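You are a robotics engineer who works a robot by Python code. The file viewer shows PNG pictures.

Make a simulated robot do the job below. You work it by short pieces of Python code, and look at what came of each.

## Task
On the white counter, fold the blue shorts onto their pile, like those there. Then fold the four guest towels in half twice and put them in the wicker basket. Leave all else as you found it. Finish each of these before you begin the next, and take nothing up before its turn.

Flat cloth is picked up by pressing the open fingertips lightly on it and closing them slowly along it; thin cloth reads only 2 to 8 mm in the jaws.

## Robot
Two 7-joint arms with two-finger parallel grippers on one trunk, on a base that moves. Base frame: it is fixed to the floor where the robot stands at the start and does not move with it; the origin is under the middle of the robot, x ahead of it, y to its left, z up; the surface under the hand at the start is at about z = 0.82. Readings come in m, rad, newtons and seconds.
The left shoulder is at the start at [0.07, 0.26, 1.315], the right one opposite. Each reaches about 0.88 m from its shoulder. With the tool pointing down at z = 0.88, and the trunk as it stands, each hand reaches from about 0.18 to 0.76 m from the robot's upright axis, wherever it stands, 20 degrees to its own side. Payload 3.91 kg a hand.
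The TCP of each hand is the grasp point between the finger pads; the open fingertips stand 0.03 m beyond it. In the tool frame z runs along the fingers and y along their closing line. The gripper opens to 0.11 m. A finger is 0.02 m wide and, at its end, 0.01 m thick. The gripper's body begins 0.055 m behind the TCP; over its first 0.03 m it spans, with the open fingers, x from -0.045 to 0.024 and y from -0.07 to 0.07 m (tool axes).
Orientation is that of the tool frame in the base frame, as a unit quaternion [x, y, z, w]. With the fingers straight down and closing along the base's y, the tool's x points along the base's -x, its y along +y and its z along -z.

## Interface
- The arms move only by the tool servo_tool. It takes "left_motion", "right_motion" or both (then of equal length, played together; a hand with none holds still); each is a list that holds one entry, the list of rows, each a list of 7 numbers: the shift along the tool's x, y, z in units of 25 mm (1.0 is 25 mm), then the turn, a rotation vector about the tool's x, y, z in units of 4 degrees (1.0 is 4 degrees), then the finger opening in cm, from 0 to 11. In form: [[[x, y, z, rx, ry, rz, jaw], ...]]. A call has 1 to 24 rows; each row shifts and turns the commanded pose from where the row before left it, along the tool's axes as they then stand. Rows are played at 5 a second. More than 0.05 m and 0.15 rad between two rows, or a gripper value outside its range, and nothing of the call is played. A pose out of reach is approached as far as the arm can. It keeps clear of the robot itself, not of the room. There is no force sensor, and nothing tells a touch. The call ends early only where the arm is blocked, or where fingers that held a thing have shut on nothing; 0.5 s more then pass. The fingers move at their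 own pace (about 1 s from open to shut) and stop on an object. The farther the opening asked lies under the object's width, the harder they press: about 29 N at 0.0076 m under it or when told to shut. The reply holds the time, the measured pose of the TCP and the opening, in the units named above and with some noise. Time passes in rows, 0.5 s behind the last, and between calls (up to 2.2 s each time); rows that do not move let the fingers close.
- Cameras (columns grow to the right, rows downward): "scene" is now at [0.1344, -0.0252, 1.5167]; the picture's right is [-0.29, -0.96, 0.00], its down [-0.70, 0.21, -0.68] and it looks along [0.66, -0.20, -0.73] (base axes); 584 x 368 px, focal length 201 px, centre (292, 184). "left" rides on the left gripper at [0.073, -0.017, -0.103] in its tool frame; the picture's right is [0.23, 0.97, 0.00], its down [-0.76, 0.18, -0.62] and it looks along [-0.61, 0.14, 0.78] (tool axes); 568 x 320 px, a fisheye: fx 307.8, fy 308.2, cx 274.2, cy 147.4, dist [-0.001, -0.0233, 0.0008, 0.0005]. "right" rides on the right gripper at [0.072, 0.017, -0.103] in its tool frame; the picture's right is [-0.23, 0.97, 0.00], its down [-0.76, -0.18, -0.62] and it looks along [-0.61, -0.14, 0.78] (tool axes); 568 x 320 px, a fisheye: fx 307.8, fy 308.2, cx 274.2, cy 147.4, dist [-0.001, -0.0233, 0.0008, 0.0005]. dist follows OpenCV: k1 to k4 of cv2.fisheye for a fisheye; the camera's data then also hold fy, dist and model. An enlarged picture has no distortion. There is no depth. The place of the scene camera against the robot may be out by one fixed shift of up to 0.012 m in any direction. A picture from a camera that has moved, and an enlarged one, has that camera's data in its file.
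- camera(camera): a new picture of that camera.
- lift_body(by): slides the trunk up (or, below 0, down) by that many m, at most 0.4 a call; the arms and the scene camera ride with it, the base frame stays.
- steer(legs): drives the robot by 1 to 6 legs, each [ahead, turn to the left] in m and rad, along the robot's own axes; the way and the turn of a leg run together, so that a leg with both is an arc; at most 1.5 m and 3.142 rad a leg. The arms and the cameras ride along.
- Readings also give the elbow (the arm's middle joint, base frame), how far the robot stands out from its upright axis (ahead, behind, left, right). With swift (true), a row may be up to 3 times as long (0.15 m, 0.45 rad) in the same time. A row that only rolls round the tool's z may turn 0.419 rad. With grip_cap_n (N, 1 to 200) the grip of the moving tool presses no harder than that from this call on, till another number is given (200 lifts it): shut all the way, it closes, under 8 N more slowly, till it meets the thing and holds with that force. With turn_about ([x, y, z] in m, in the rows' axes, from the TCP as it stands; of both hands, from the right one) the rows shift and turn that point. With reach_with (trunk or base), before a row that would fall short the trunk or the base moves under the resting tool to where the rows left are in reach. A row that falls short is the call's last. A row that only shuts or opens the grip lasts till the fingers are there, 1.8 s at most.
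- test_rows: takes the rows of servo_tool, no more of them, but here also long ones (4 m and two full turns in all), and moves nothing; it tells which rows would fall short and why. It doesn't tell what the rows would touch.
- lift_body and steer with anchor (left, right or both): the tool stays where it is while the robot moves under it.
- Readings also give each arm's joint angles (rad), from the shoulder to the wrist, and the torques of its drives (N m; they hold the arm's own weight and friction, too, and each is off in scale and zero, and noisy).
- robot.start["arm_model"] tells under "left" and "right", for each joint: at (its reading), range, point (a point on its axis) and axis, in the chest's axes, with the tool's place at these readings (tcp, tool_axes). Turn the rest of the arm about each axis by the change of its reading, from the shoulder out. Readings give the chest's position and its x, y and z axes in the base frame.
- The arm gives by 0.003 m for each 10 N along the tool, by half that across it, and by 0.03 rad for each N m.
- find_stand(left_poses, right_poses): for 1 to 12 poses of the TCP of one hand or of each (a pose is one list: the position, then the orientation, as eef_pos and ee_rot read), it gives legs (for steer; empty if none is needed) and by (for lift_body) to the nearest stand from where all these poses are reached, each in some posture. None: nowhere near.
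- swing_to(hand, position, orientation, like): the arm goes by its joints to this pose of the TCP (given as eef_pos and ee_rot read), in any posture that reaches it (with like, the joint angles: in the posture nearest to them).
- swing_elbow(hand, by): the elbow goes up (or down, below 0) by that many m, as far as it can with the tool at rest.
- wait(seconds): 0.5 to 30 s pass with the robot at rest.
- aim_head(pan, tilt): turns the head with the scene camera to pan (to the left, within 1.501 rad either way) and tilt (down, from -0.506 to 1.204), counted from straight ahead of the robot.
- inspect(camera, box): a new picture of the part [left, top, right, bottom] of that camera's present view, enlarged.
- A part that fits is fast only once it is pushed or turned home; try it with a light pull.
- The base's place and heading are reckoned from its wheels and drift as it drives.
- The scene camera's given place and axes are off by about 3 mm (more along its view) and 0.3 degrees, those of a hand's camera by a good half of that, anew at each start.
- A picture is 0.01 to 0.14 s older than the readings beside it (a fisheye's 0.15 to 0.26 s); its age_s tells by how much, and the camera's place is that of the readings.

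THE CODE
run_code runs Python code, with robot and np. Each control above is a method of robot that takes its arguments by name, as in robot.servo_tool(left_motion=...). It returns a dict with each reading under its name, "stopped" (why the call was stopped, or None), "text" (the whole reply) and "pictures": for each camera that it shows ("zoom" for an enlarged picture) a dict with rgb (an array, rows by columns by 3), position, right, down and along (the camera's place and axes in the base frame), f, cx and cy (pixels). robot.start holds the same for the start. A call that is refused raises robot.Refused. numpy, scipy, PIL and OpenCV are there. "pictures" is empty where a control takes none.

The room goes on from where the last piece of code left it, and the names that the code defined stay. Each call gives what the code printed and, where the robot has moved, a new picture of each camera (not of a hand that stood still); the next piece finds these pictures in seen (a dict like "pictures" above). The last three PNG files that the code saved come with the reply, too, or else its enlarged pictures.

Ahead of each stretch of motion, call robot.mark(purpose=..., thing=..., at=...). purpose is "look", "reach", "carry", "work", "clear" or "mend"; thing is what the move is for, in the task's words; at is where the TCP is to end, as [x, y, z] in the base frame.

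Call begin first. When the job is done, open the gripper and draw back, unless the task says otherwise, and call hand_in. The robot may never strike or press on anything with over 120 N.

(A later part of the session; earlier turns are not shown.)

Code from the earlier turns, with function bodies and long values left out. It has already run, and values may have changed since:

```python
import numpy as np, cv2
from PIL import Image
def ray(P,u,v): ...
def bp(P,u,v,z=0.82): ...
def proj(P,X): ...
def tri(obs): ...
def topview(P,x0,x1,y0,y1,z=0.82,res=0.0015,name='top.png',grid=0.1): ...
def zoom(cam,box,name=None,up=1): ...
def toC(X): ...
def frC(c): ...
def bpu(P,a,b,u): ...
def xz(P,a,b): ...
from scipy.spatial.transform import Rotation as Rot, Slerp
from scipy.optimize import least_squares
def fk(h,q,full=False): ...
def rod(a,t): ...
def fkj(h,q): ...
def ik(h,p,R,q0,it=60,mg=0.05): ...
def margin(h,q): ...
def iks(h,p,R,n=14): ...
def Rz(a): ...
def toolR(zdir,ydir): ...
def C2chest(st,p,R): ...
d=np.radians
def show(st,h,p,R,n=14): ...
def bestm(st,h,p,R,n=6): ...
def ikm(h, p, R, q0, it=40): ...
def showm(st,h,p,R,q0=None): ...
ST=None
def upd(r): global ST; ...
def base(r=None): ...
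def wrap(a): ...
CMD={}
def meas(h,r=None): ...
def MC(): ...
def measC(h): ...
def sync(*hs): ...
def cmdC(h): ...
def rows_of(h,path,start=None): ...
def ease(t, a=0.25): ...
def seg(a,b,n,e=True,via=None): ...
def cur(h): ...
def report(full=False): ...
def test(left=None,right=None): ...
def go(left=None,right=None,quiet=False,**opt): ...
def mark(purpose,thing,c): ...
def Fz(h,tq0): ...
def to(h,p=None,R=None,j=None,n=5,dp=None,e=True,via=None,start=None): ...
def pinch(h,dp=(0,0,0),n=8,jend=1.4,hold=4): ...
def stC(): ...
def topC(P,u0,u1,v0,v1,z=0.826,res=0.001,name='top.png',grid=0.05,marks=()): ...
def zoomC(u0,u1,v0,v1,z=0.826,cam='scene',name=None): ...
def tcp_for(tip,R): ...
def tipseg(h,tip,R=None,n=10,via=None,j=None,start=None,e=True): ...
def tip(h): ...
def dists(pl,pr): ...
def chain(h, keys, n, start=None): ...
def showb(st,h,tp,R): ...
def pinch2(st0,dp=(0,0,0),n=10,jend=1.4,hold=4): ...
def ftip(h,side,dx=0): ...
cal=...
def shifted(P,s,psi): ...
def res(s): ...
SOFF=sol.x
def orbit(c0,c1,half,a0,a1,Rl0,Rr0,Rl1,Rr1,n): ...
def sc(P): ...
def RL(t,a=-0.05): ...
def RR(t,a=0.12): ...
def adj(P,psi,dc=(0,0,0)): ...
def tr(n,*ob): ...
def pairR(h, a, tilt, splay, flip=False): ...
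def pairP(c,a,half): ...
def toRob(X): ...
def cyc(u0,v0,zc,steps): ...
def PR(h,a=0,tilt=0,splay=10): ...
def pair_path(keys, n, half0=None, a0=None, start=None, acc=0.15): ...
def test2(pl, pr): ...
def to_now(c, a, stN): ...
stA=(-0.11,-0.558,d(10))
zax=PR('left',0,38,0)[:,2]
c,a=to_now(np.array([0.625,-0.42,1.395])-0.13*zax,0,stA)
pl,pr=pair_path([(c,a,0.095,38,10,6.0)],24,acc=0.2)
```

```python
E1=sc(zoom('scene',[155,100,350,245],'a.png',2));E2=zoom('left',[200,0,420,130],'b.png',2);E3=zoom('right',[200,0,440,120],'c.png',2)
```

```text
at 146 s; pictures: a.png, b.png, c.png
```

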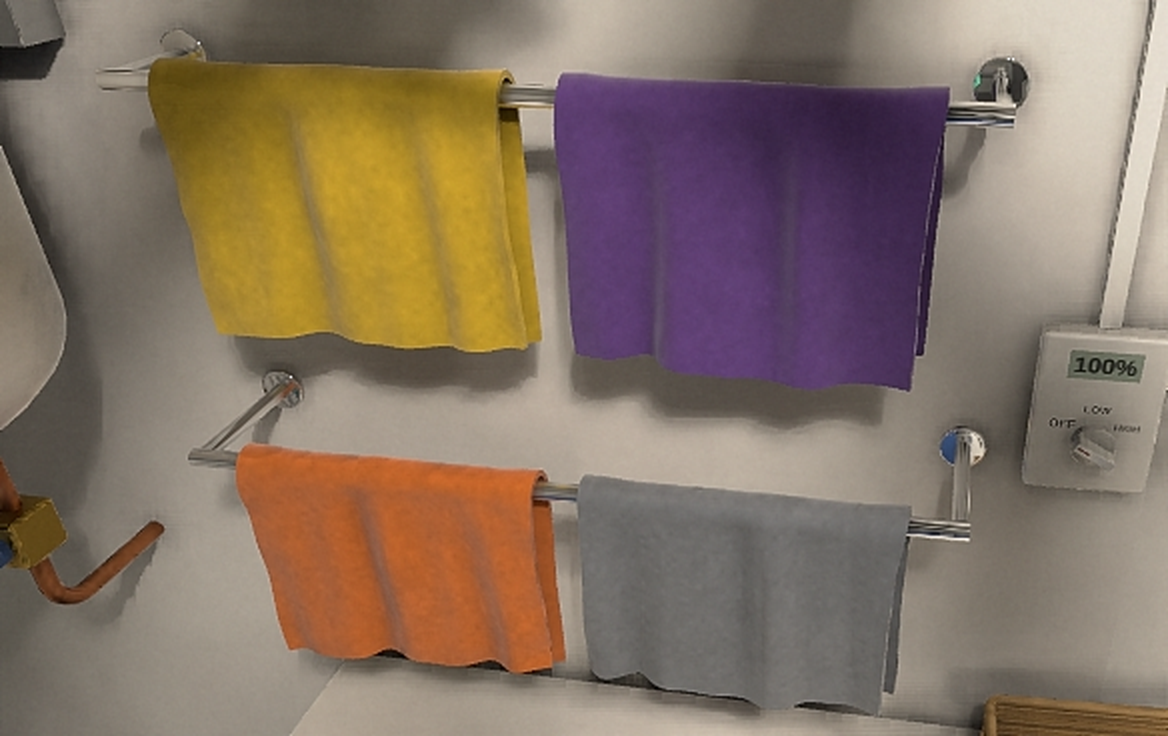

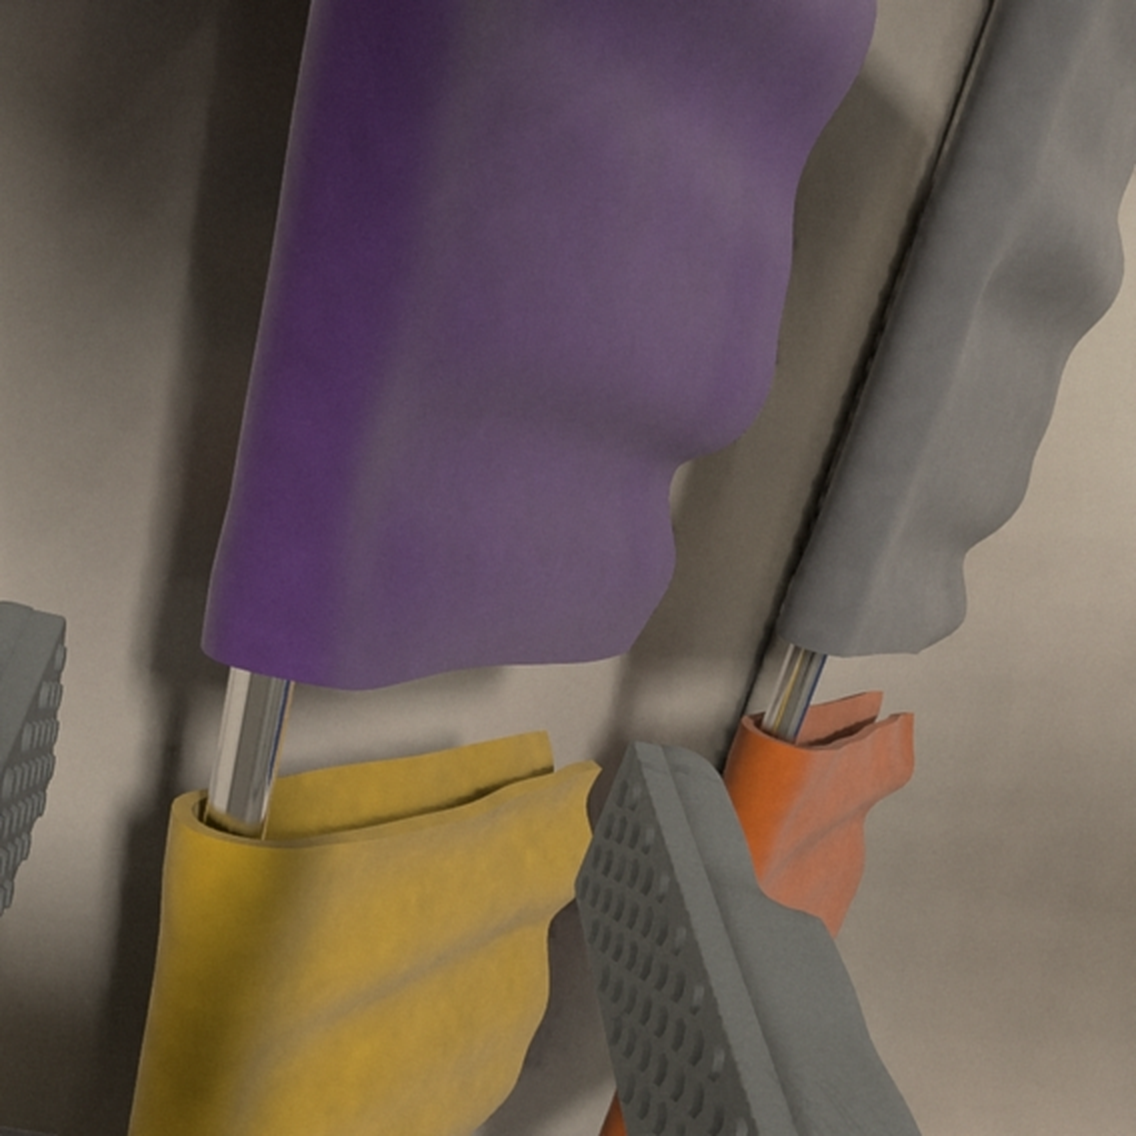

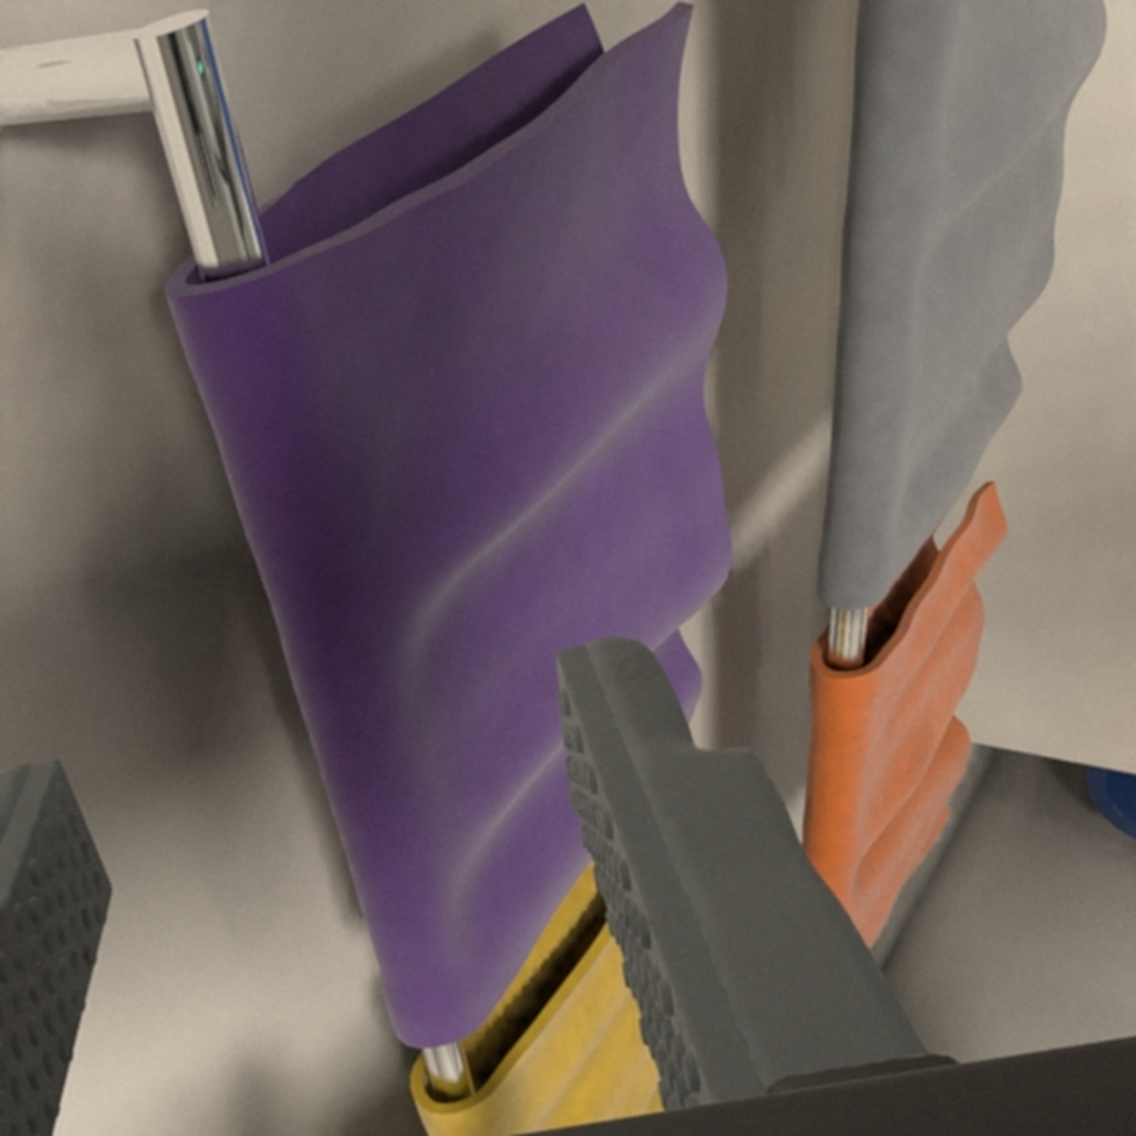

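```python
tr('up rail R end',(E1,1016,115),(E3,172,25));tr('up rail at purple R',(E1,946,113),(E3,235,268))
tr('up rail gap',(E1,503,95),(E2,235,822),(E3,448,1085));tr('up rail gap hands',(E2,235,822),(E3,448,1085))
tr('purple BR front',(E1,910,389),(E3,685,4));tr('purple BR back',(E1,922,354),(E3,585,5));tr('purple BL front',(E1,577,354),(E2,630,652))
tr('purple TL',(E1,563,73),(E2,215,660));tr('purple TR',(E1,949,88),(E3,168,292))
tr('yellow BR front',(E1,527,349),(E2,597,764));tr('yellow BR back',(E1,540,340),(E2,547,731))
tr('orange BR front',(E1,551,668),(E2,912,713),(E3,990,484));tr('orange BR back',(E1,565,659),(E2,880,692))
tr('low rail gap',(E1,536,491),(E2,780,730),(E3,847,660))
print('rail dia',np.linalg.norm(ray(E3,198/2,268/2)-ray(E3,268/2,262/2))*np.linalg.norm(frC([0.625,-0.54,1.395])-E3['position']))
for n,(a,b),u in [('grey BR f',(880,712),0.585),('grey BR b',(895,693),0.615),('low R end',(970,531),0.6),('up L end',(97,79),0.625),('low L end',(190,457),0.6),('yel TL',(155,59),0.625),('or TL',(245,446),0.6),('grey TL',(585,476),0.6),('grey TR',(911,508),0.6)]: print(n,bpu(E1,a/2,b/2,u))
```

```text
up rail R end [ 0.6413 -0.5666  1.3909] [(1.1, 0.5), (0.1, 5.0)]
up rail at purple R [ 0.643  -0.5269  1.3895] [(1.2, 0.8), (-0.4, 4.9)]
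up rail gap [ 0.6402 -0.258   1.3903] [(3.4, 0.2), (-0.9, 8.9), (0.9, -0.4)]
up rail gap hands [ 0.6376 -0.2641  1.3943] [(0.2, 0.1), (-0.2, 0.0)]
purple BR front [ 0.6331 -0.5181  1.21  ] [(1.1, 0.5), (-0.7, 4.0)]
purple BR back [ 0.6529 -0.524   1.2266] [(1.2, 0.5), (-0.6, 4.5)]
purple BL front [ 0.6298 -0.2886  1.2186] [(1.7, -0.1), (0.1, 4.0)]
purple TL [ 0.6411 -0.2973  1.405 ] [(2.6, -0.0), (0.8, 7.9)]
purple TR [ 0.6501 -0.5274  1.402 ] [(1.3, 0.9), (-0.4, 5.2)]
yellow BR front [ 0.629  -0.2523  1.2196] [(1.6, 0.0), (0.0, 3.5)]
yellow BR back [ 0.6501 -0.2543  1.2164] [(2.3, 0.0), (0.1, 5.0)]
orange BR front [ 0.5946 -0.249   0.9487] [(1.5, -0.4), (-0.4, 3.2), (0.7, -0.8)]
orange BR back [ 0.6138 -0.2525  0.9401] [(1.3, -0.1), (-0.0, 2.2)]
low rail gap [ 0.6036 -0.2574  1.1173] [(3.0, -0.1), (0.4, 6.1), (-0.3, -0.1)]
rail dia 0.01279876603794707
grey BR f [ 0.585  -0.5132  0.956 ]
grey BR b [ 0.615  -0.5227  0.9471]
low R end [ 0.6    -0.5649  1.1231]
up L end [0.625  0.0161 1.3931]
low L end [0.6    0.0244 1.1177]
yel TL [ 0.625  -0.0306  1.4071]
or TL [ 0.6    -0.0266  1.1332]
grey TL [ 0.6    -0.2935  1.1369]
grey TR [ 0.6    -0.5241  1.1373]
at 146 s; pictures: none, as the robot has not moved
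```

```python
E1raw=shifted(E1,-SOFF,stC()[2])
def fix(P,x,psi):
    Q=shifted(P,x[:3],psi);M=np.stack([P['right'],P['down'],P['along']],1)@Rot.from_rotvec(x[3:]).as_matrix()
    Q['right'],Q['down'],Q['along']=M.T;return Q
OBS=[[(1016,115),(E3,172,25)],[(946,113),(E3,235,268)],[(503,95),(E2,235,822),(E3,448,1085)],[(910,389),(E3,685,4)],[(922,354),(E3,585,5)],[(577,354),(E2,630,652)],[(527,349),(E2,597,764)],[(540,340),(E2,547,731)],[(551,668),(E2,912,713),(E3,990,484)],[(536,491),(E2,780,730),(E3,847,660)]]
psiE=stC()[2]
def resb(x):
    r=[(proj(fix(P,x,psi),X)[0]-[a/2,b/2])/P['f']*np.linalg.norm(X-P['position'])*1000/2.5 for P,X,a,b,psi in cal]
    Q=fix(E1raw,x,psiE)
    for o in OBS:
        ob=[(Q,o[0][0]/2,o[0][1]/2)]+[(P,a/2,b/2) for P,a,b in o[1:]];X,_=tri(ob)
        r+=[(proj(P,X)[0]-[a,b])/P['f']*np.linalg.norm(X-P['position'])*1000/1.2 for P,a,b in ob]
    return np.r_[np.concatenate(r),x[:3]/0.008,x[3:]/d(0.3)]
sol=least_squares(resb,np.r_[SOFF,0,0,0],x_scale=0.01);XC=sol.x;print(XC[:3],np.degrees(XC[3:]),np.sqrt(np.mean(sol.fun**2)))
def sc(P): return fix(P,XC,stC()[2])
E1=sc(E1raw)
tr('up rail R end',(E1,1016,115),(E3,172,25));tr('up rail at purple R',(E1,946,113),(E3,235,268));tr('up rail gap',(E1,503,95),(E2,235,822),(E3,448,1085))
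tr('purple TL',(E1,560,90),(E2,260,675));tr('purple BR front',(E1,910,389),(E3,685,4));tr('purple BR back',(E1,922,354),(E3,585,5));tr('low rail gap',(E1,536,491),(E2,780,730),(E3,847,660))
```

```text
[ 0.0028 -0.0029  0.0019] [-0.4394  0.3791  0.2093] 0.7465853891283882
up rail R end [ 0.6395 -0.5682  1.3921] [(0.0, 0.0), (0.0, 0.1)]
up rail at purple R [ 0.6407 -0.529   1.3911] [(0.2, 0.2), (-0.1, 1.0)]
up rail gap [ 0.6391 -0.2615  1.3918] [(0.7, -0.6), (0.2, 3.2), (0.4, -1.2)]
purple TL [ 0.637  -0.2981  1.396 ] [(-0.1, 0.0), (0.0, -0.3)]
purple BR front [ 0.6315 -0.5203  1.2126] [(0.1, 0.1), (-0.0, 0.4)]
purple BR back [ 0.6512 -0.5261  1.2289] [(0.2, 0.1), (-0.1, 0.6)]
low rail gap [ 0.6031 -0.2604  1.1203] [(1.0, -0.3), (1.1, 3.1), (-0.8, -0.8)]
at 146 s; pictures: none, as the robot has not moved
```

```python
TILT=36
rail=np.array([0.6395,-0.4135,1.3925]);zax=PR('left',0,TILT,0)[:,2]
pl,pr=pair_path([(rail-0.05*zax,0,0.096,TILT,8,5.0),(rail+0.004*zax,0,0.096,TILT,8,4.6)],14)
if test2(pl,pr):
    go(pl,pr);TQ={h:np.array(ST[h+'_joint torques']) for h in CMD};E2=zoom('left',[170,0,400,160],'b.png',2);E3=zoom('right',[170,0,400,160],'c.png',2)
```

```text
every row is in reach
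left C [ 0.6251 -0.3124  1.4128] err mm [ 0.7  0.9 -0.5] rot 0.1 open 0.0475 q [ 2.25 -0.01 -2.4   0.71 -0.75  0.79 -2.23] el [ 0.22 -0.26  1.54]
right C [ 0.6244 -0.5125  1.4135] err mm [0.  1.2 0.2] rot 0.2 open 0.045 q [ 2.27 -0.09 -2.18  0.76 -1.13  0.5   1.09] el [ 0.28 -0.69  1.55]
t 149.0 chest z 1.3194 stopped None
at 150 s; pictures: scene, right, left, b.png, c.png
```

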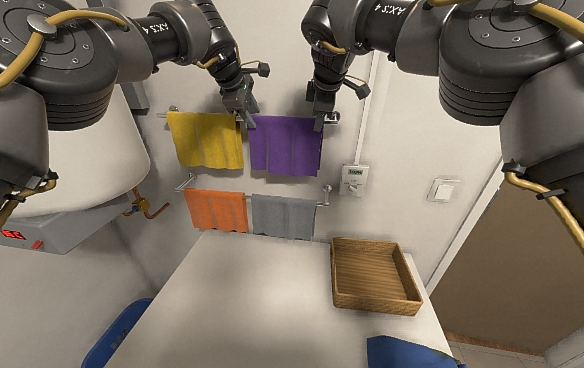

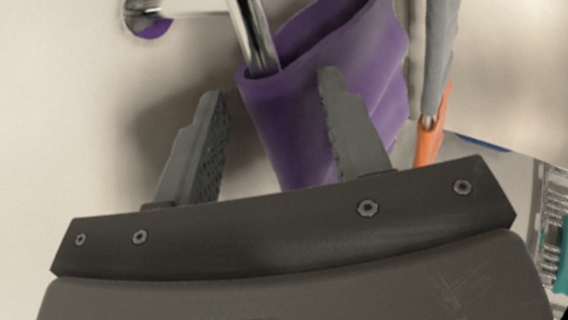

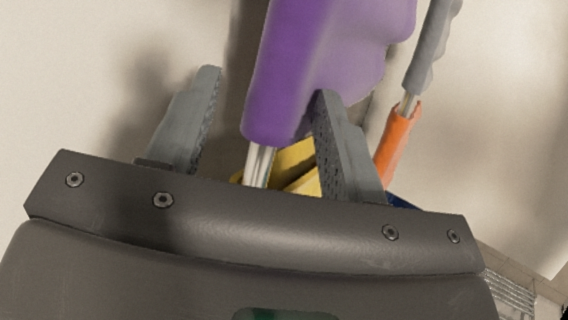

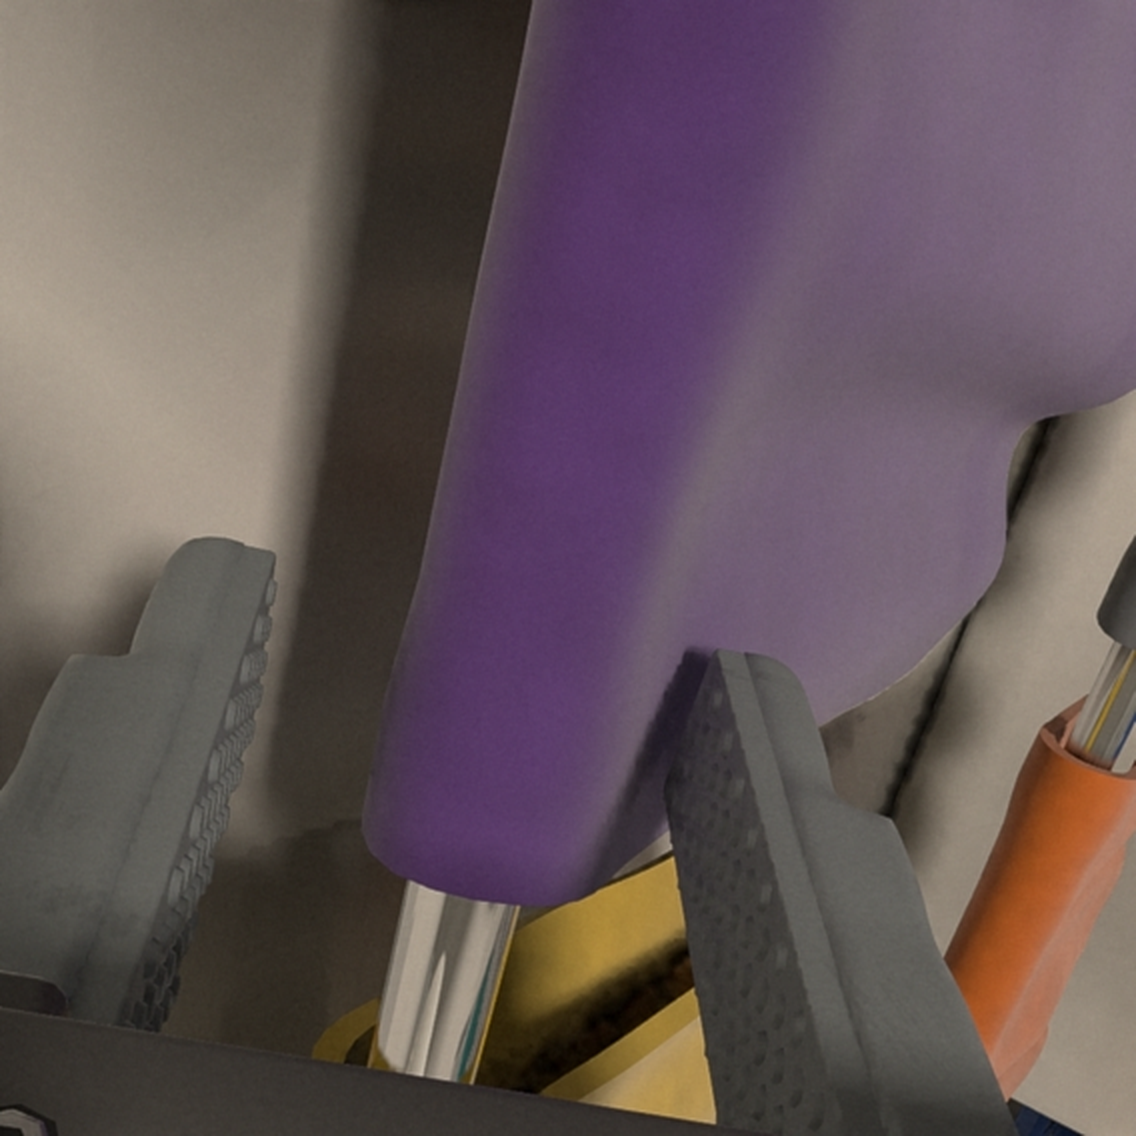

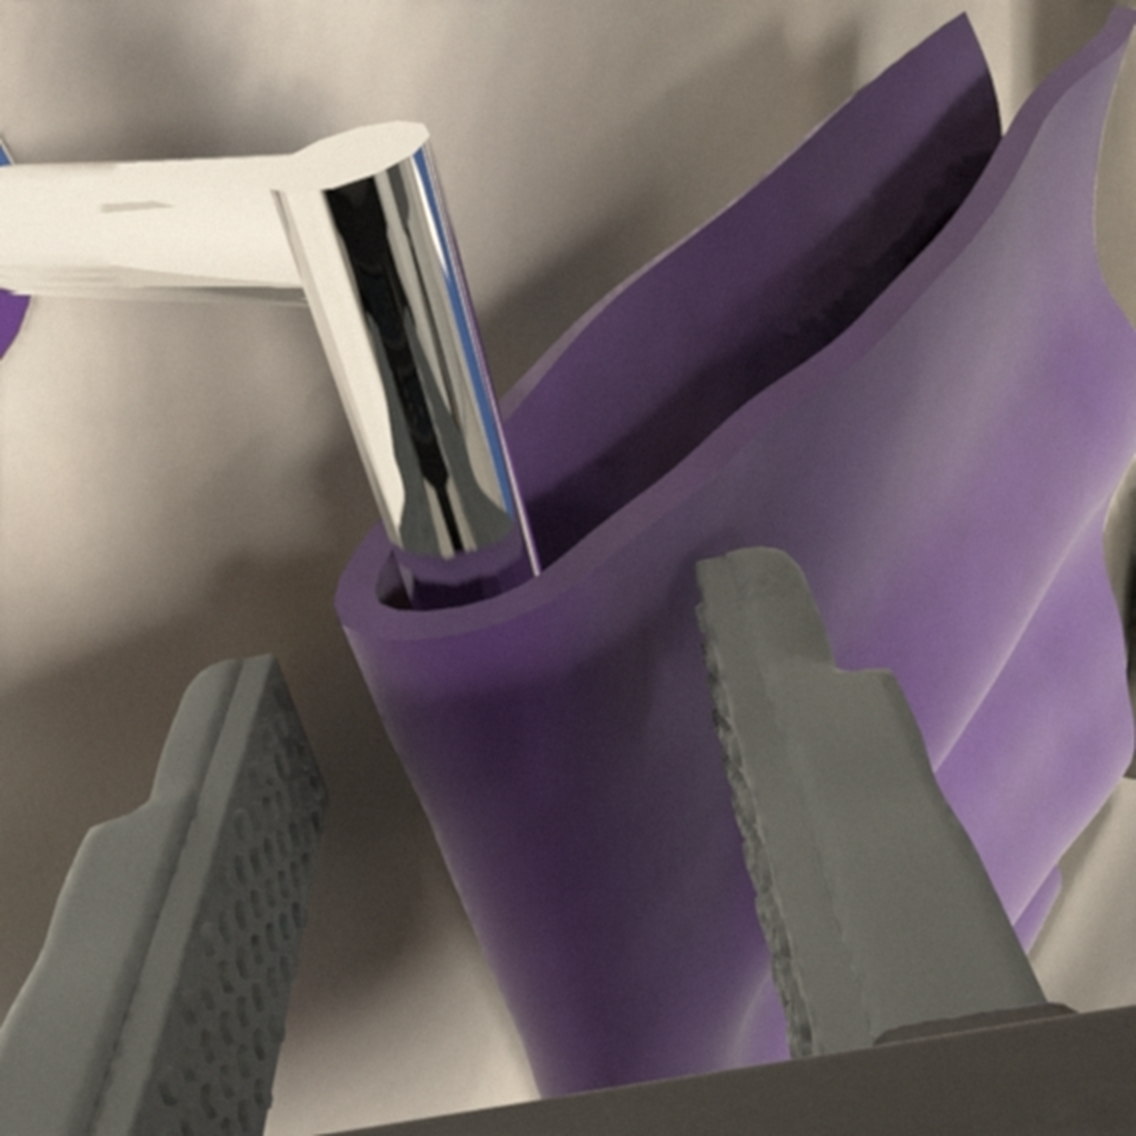

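```python
go(to('left',j=0,n=1,e=False)*2,to('right',j=0,n=1,e=False)*2,grip_cap_n=7);print([Fz(h,TQ[h]) for h in CMD])
pl,pr=pair_path([(rail-0.022*zax,0,0.096,TILT,8,0)],12,acc=0.1)
go(pl,pr);print([Fz(h,TQ[h]) for h in CMD])
E3=zoom('right',[170,0,400,160],'c.png',2)
```

```text
left C [ 0.6223 -0.3123  1.4116] err mm [-2.1  1.  -1.7] rot 0.5 open 0.0201 q [ 2.25 -0.02 -2.4   0.7  -0.76  0.8  -2.23] el [ 0.22 -0.26  1.54]
right C [ 0.6235 -0.5122  1.4135] err mm [-0.9  1.4  0.2] rot 0.4 open 0.0203 q [ 2.27 -0.09 -2.18  0.75 -1.13  0.51  1.08] el [ 0.28 -0.69  1.55]
t 152.4 chest z 1.3193 stopped None
[array([-5.4797,  1.5525, -4.7084]), array([-3.5022, -0.2924, -1.6188])]
left C [ 0.6093 -0.3123  1.4333] err mm [ 0.2  1.  -1. ] rot 0.0 open 0.0141 q [ 2.28  0.01 -2.32  0.72 -0.86  0.76 -2.31] el [ 0.21 -0.26  1.55]
right C [ 0.6088 -0.5127  1.4343] err mm [-0.3  0.9 -0. ] rot 0.2 open 0.0063 q [ 2.32 -0.08 -2.15  0.79 -1.17  0.5   1.09] el [ 0.27 -0.7   1.56]
t 155.5 chest z 1.3201 stopped None
[array([-0.6239,  0.305 ,  0.2563]), array([-1.6918, -0.4457,  0.9038])]
at 156 s; pictures: scene, right, left, c.png
```

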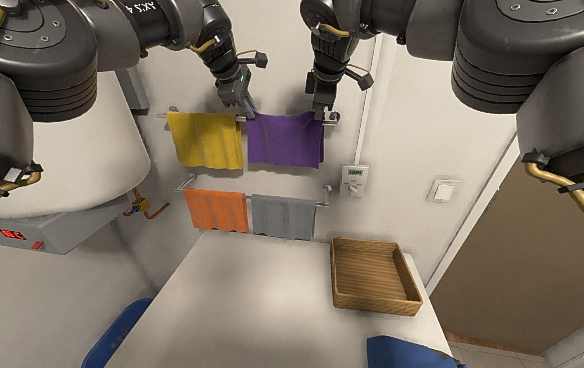

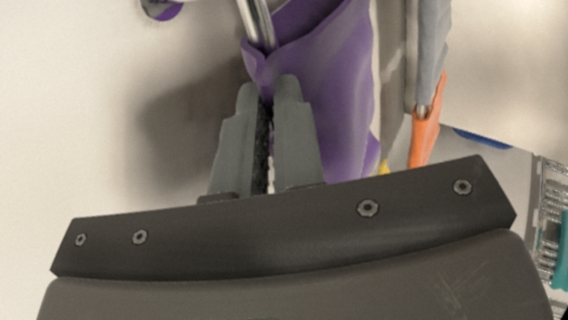

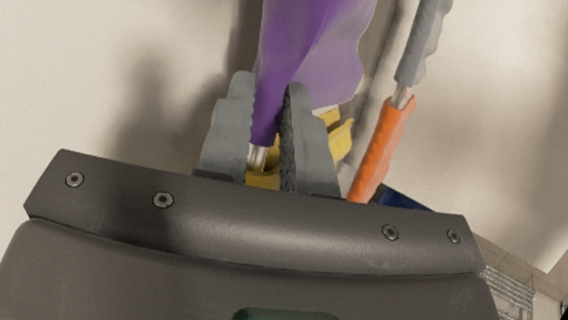

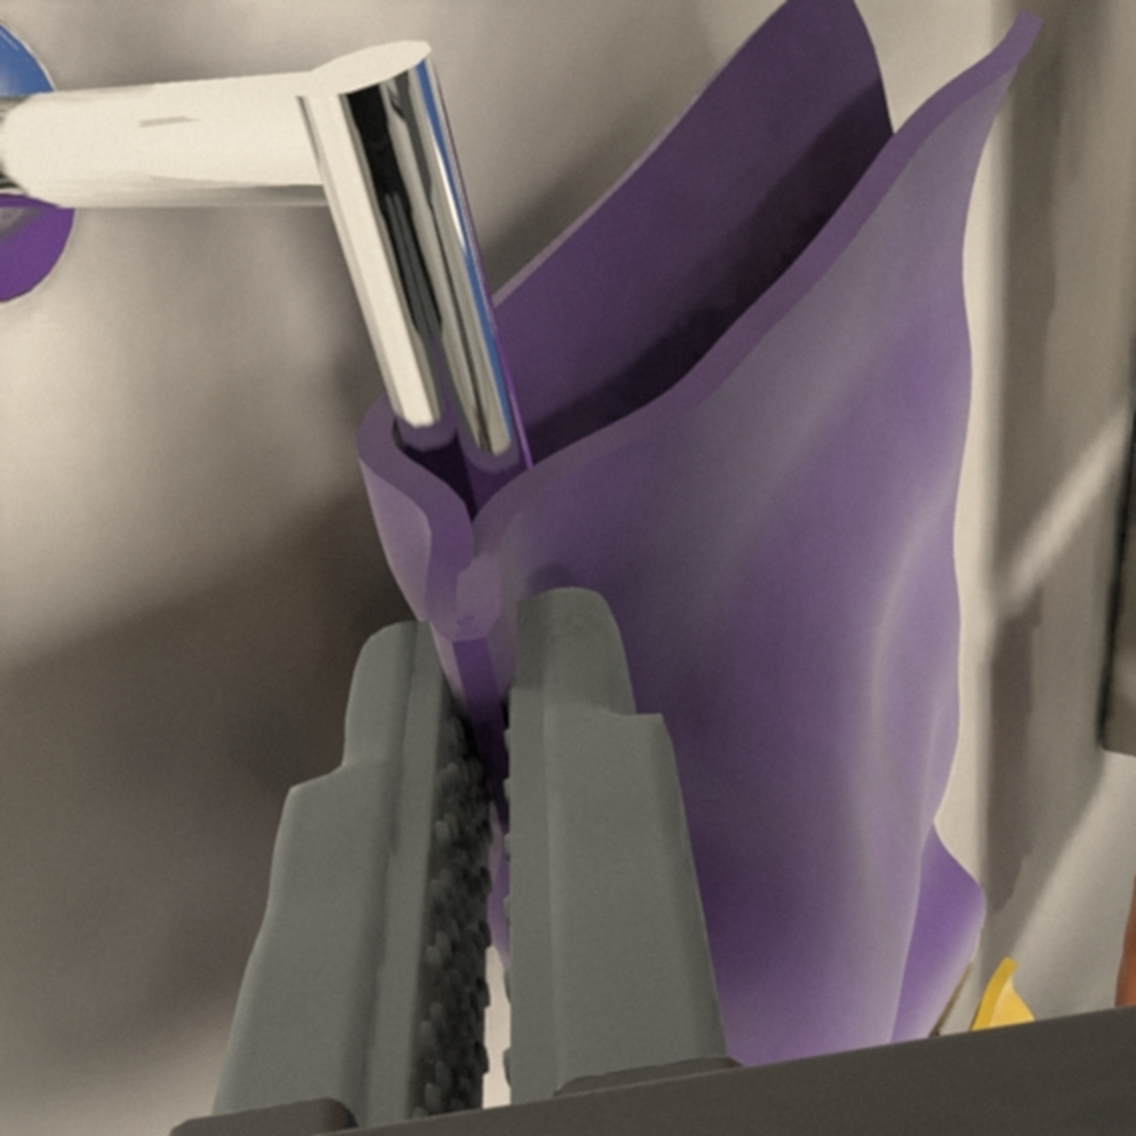

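```python
E2=zoom('left',[170,0,400,190],'b.png',2);E1=zoom('scene',[220,80,350,180],'a.png',2)
```

```text
at 157 s; pictures: b.png, a.png
```

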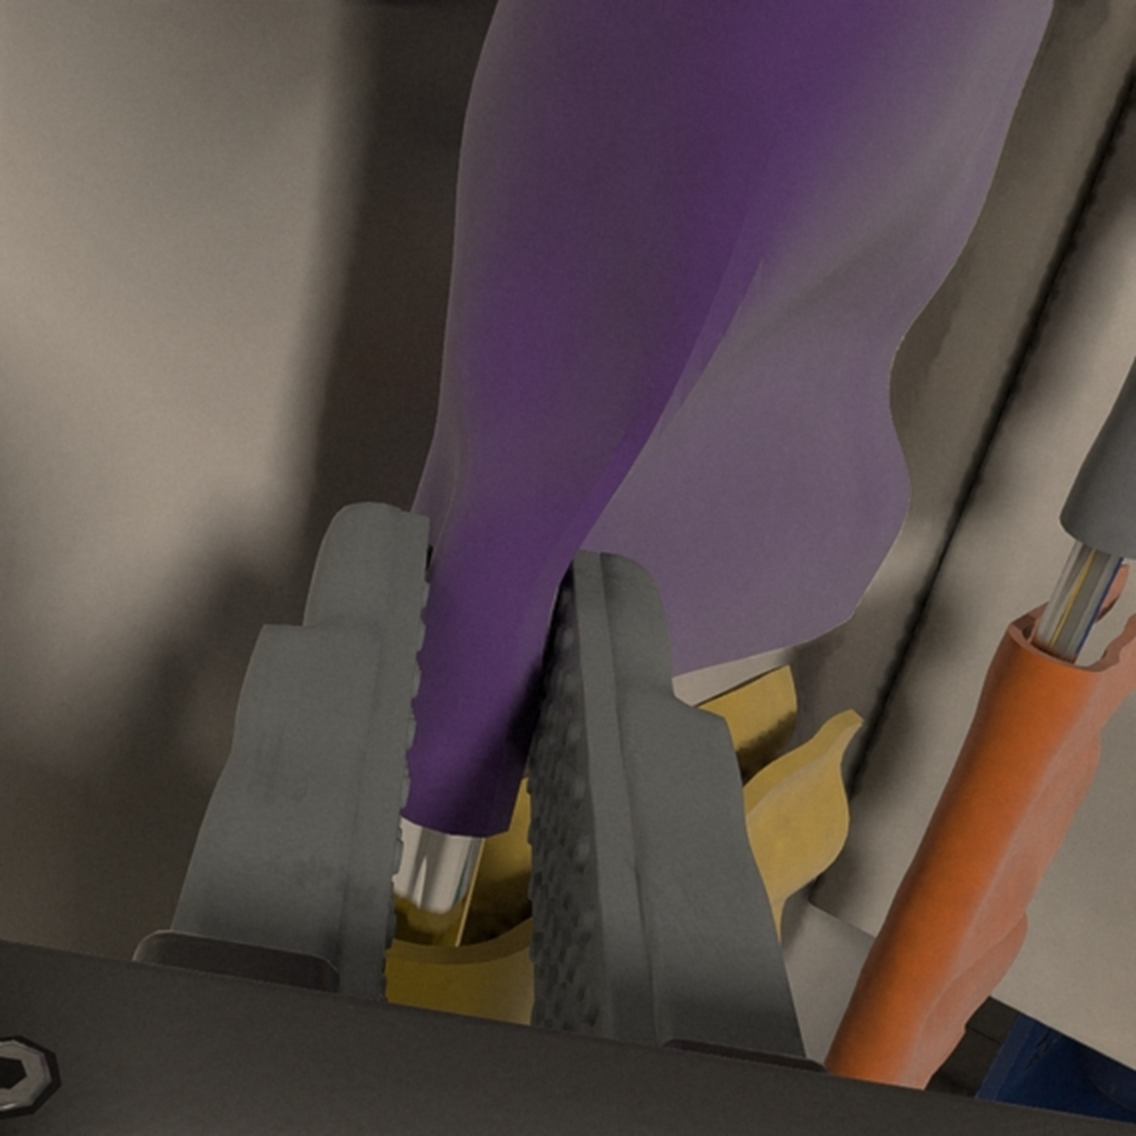

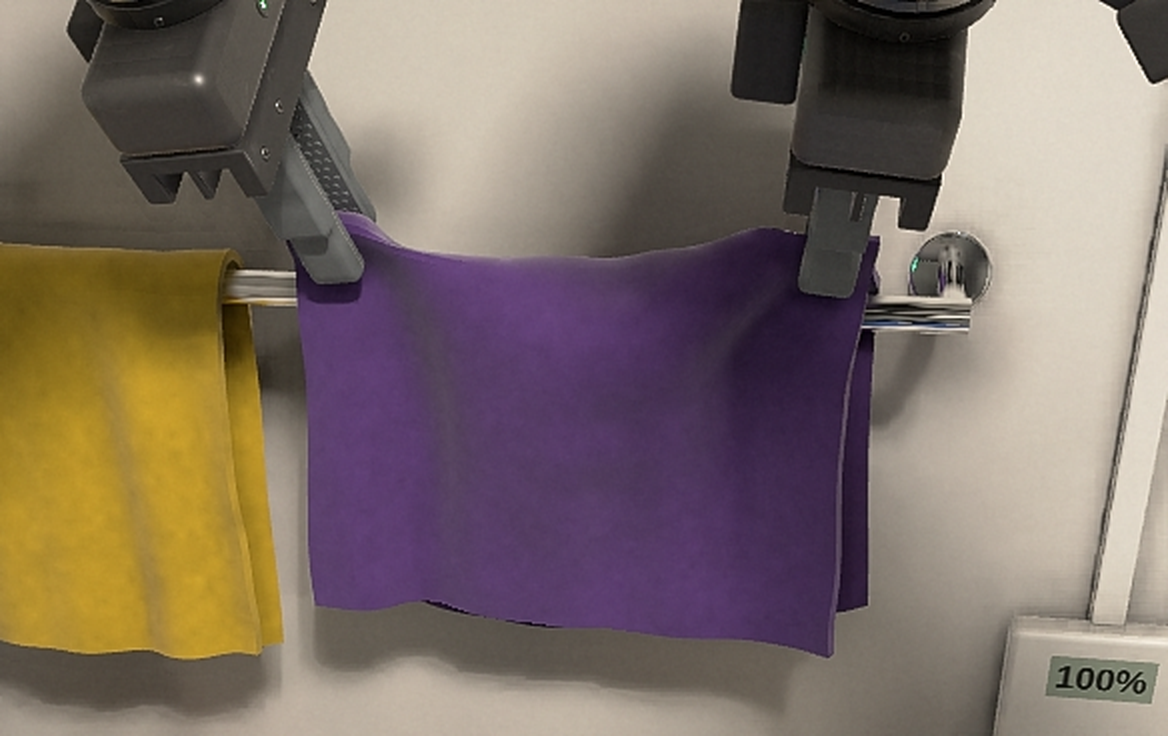

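```python
go(to('left',dp=[0,0.001,0.002],n=3),to('right',dp=[0,-0.001,0.002],n=3),grip_cap_n=200)
pl,pr=pair_path([([0.57,-0.415,1.48],0,0.099,36,8,0),([0.47,-0.43,1.50],0,0.099,30,8,0),([0.41,-0.45,1.40],0,0.099,20,8,0),([0.42,-0.46,1.07],0,0.099,10,8,0)],34,acc=0.12)
if test2(pl,pr):
    mark('carry','purple guest towel',[0.25,-0.46,0.865]);go(pl,pr);robot.aim_head(pan=0.0,tilt=0.8);E1=sc(zoom('scene',[190,100,390,260],'a.png',2));E3=zoom('right',[170,0,450,160],'c.png',2)
```

```text
left C [ 0.6094 -0.3109  1.4357] err mm [ 0.3  1.4 -0.6] rot 0.1 open 0.0103 q [ 2.28  0.   -2.33  0.71 -0.86  0.78 -2.31] el [ 0.21 -0.26  1.55]
right C [ 0.6095 -0.5137  1.436 ] err mm [ 0.4  1.  -0.3] rot 0.1 open 0.0049 q [ 2.32 -0.09 -2.16  0.78 -1.17  0.51  1.08] el [ 0.27 -0.69  1.56]
t 158.2 chest z 1.3201 stopped None
every row is in reach
left C [ 0.4149 -0.3561  1.0988] err mm [ 0.1  0.7 -0.5] rot 0.5 open 0.007 q [ 1.96  0.31 -2.09  1.78 -0.92  0.16 -1.84] el [ 0.24 -0.14  1.45]
right C [ 0.4145 -0.5635  1.0994] err mm [-0.3 -0.3  0.1] rot 0.2 open 0.0049 q [ 1.99  0.26 -2.07  1.93 -0.98  0.05  1.8 ] el [ 0.35 -0.81  1.46]
t 166.0 chest z 1.3191 stopped None
at 167 s; pictures: scene, right, left, a.png, c.png
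```

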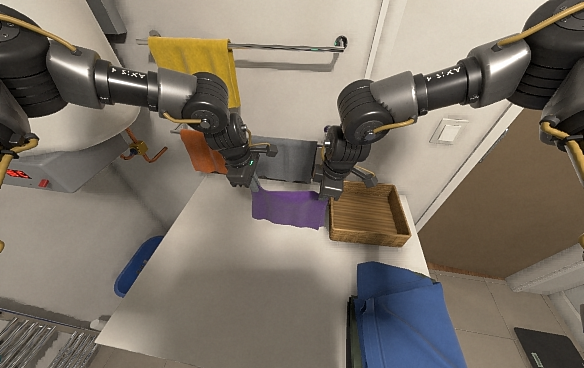

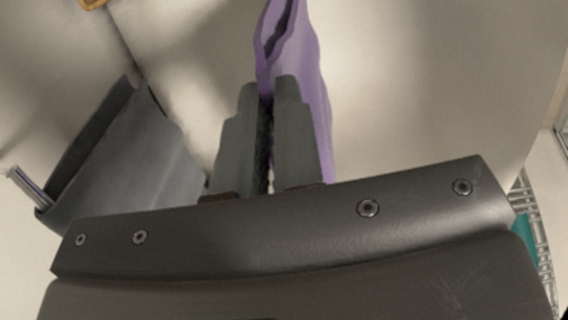

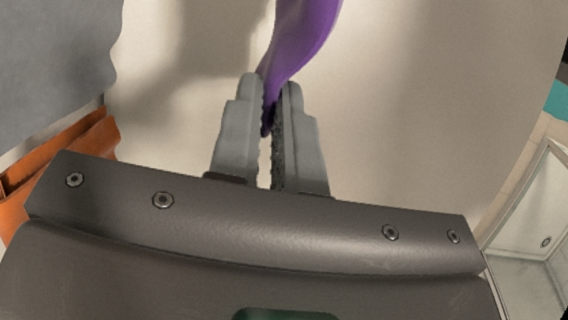

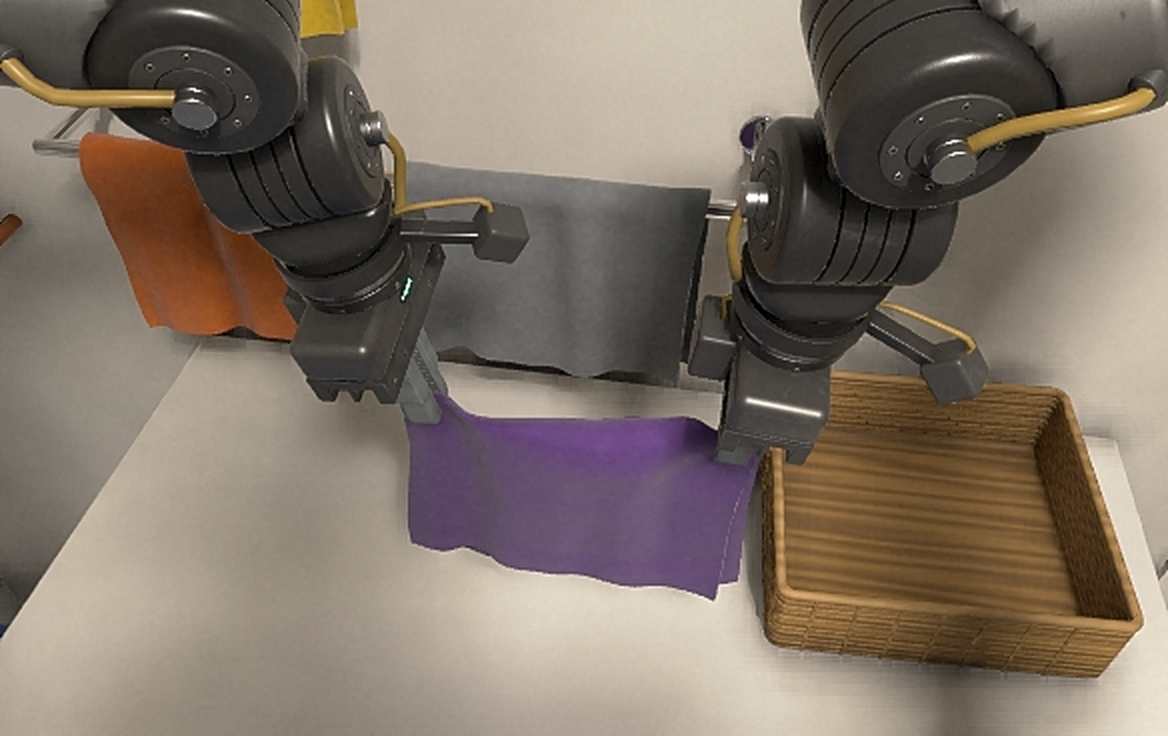

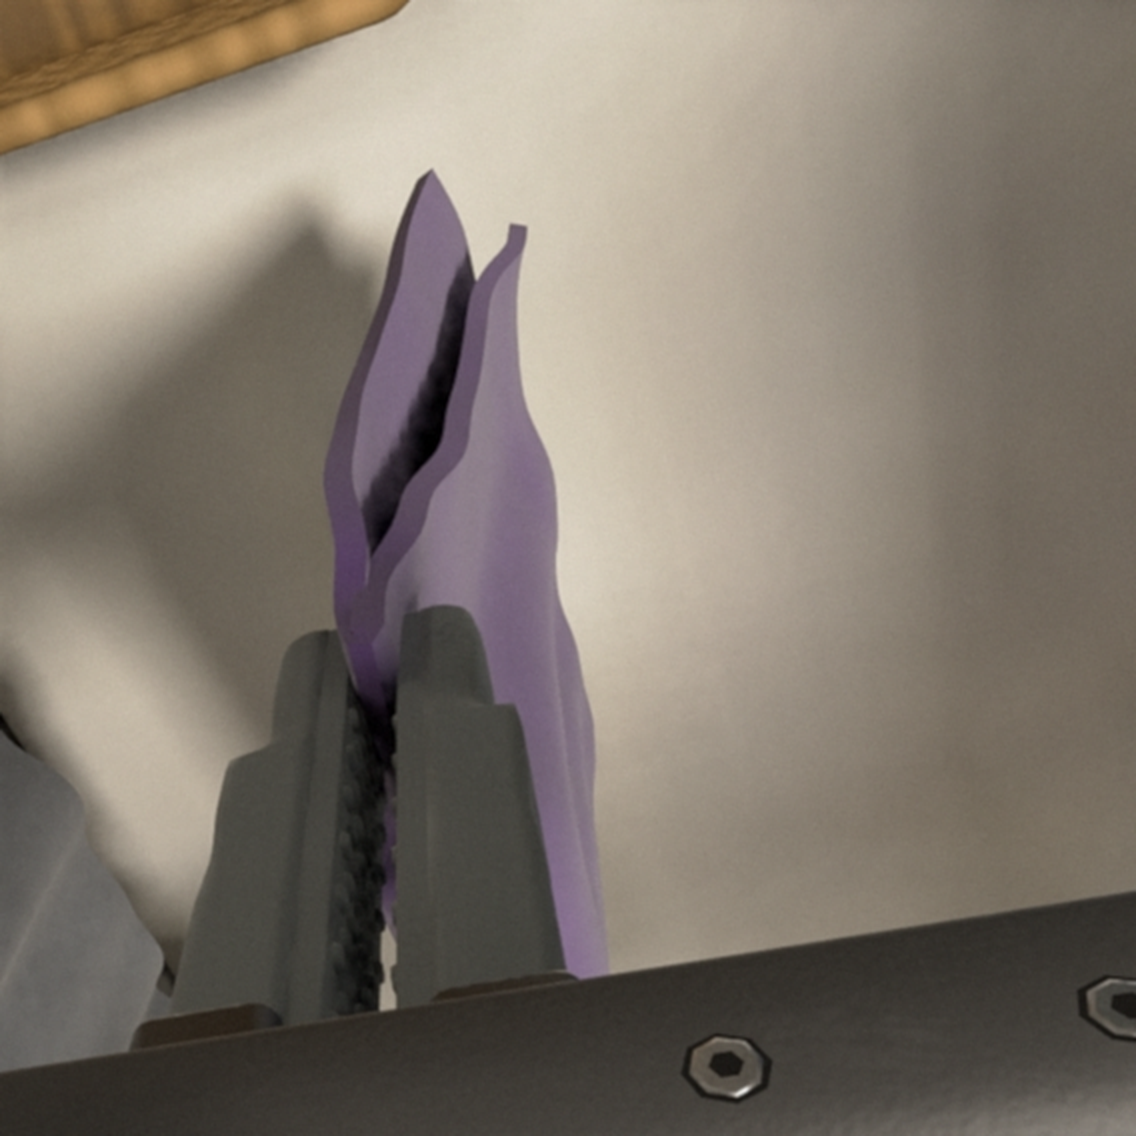

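```python
tr('front',(E1,714,599),(E3,518,226));tr('back',(E1,738,580),(E3,430,170));print(tip('left'),tip('right'))
K=[([0.43,-0.455,1.005],0,0.0995,12,8,0),([0.385,-0.455,0.965],0,0.0995,14,8,0),([0.31,-0.455,0.905],0,0.0995,16,8,0),([0.26,-0.455,0.838],0,0.0995,18,8,0)]
pl,pr=pair_path(K,22);test2(pl,pr)
```

```text
front [ 0.413  -0.566   0.8981] [(-0.6, -0.7), (1.3, -3.0)]
back [ 0.4315 -0.5828  0.9006] [(-0.8, -0.8), (1.4, -4.0)]
[ 0.4203 -0.3604  1.0696] [ 0.4198 -0.5594  1.0702]
every row is in reach
at 167 s; pictures: scene
```

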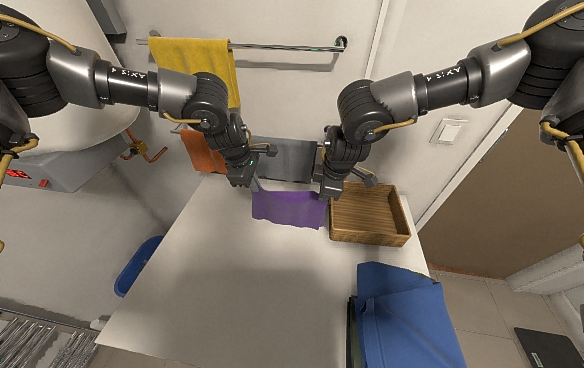

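```python
K=[([0.438,-0.447,1.0],0,0.0995,12,8,0),([0.405,-0.445,0.972],0,0.0995,14,8,0),([0.34,-0.445,0.925],0,0.0995,16,8,0),([0.285,-0.445,0.872],0,0.0995,18,8,0),([0.258,-0.445,0.836],0,0.0995,20,8,0)]
pl,pr=pair_path(K,22)
if test2(pl,pr):
    go(pl,pr)
    E1=sc(zoomC(0.15,0.5,-0.62,-0.28,name='a.png'))
```

```text
every row is in reach
left C [ 0.2472 -0.3414  0.8642] err mm [-0.6 -0.1  0.3] rot 0.1 open 0.007 q [ 1.32  0.48 -2.14  2.13 -0.77 -0.84 -1.96] el [ 0.21 -0.08  1.22]
right C [ 0.2474 -0.5484  0.8641] err mm [-0.4  0.3  0.2] rot 0.2 open 0.0049 q [ 1.38 -0.09 -2.26  2.06 -1.2  -0.83  2.33] el [ 0.35 -0.68  1.23]
t 172.0 chest z 1.3191 stopped None
at 172 s; pictures: scene, right, left, a.png
```

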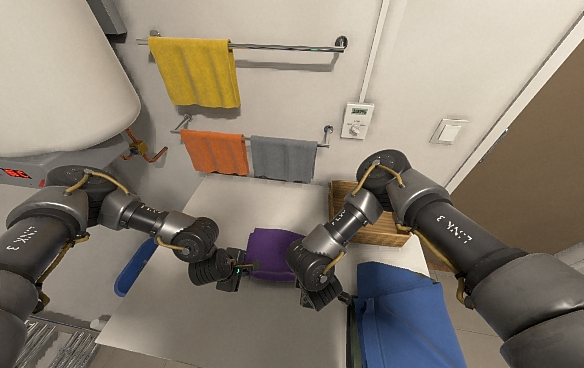

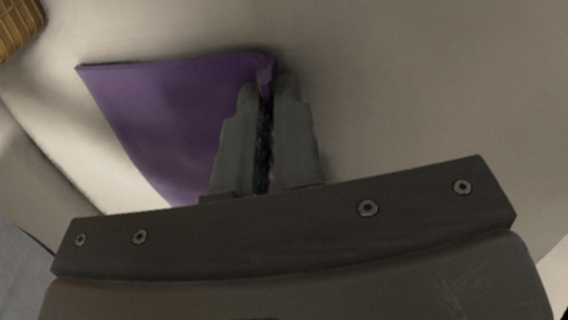

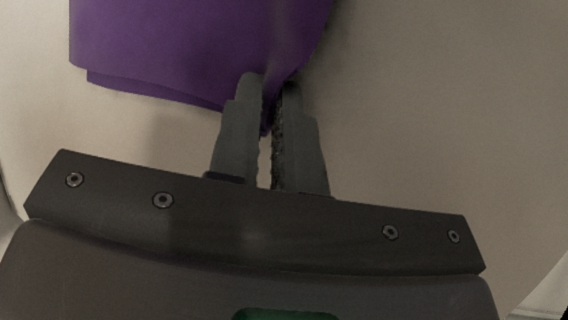

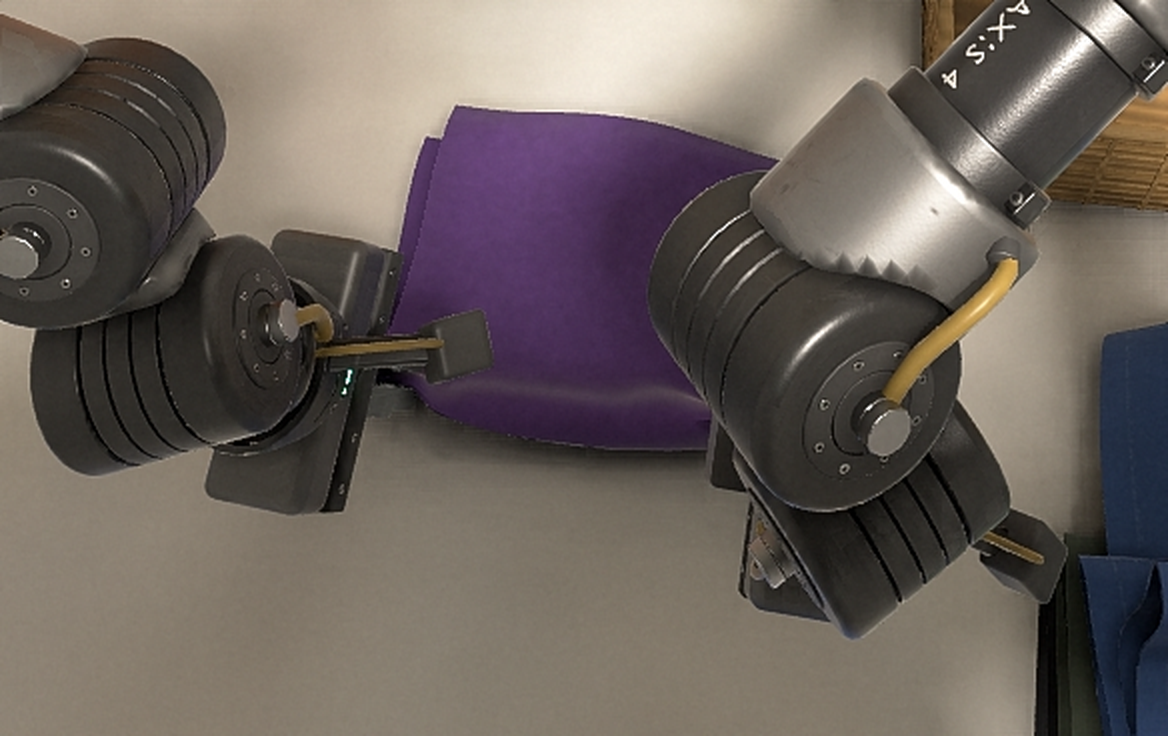

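```python
pl,pr=pair_path([([0.25,-0.445,0.84],0,0.0995,20,8,3.0)],3,acc=0.01)
a,b=pair_path([([0.25,-0.445,0.885],3,0.0995,15,8,4.0),([0.33,-0.445,0.93],50,0.10,5,8,5.0),([0.335,-0.445,0.92],90,0.09,0,8,5.0)],21,start=(pl[-1],pr[-1]))
pl+=a;pr+=b
if test2(pl,pr):
    mark('reach','purple guest towel',[0.25,-0.445,0.855]);go(pl,pr)
    E1=sc(zoomC(0.15,0.5,-0.62,-0.28,name='a.png'));E3=zoom('right',[60,0,500,200],'b.png',2);E2=zoom('left',[60,0,500,200])
    Image.fromarray(np.hstack([topC(P,0.15,0.52,-0.62,-0.27,z=0.828,name=None) for P in (E1,E2,E3)])).save('c.png')
```

```text
every row is in reach
left C [ 0.2404 -0.4453  0.9502] err mm [-0.4 -0.3  0.5] rot 0.1 open 0.0502 q [ 1.59 -0.   -2.04  2.13 -1.21 -0.36  0.34] el [ 0.29 -0.25  1.31]
right C [ 0.429  -0.4448  0.9499] err mm [-0.2  0.2  0.2] rot 0.1 open 0.0496 q [ 1.61 -0.22 -2.2   1.01 -1.04  0.49 -0.09] el [ 0.34 -0.63  1.31]
t 177.4 chest z 1.3191 stopped None
at 177 s; pictures: scene, right, left, a.png, b.png, c.png
```

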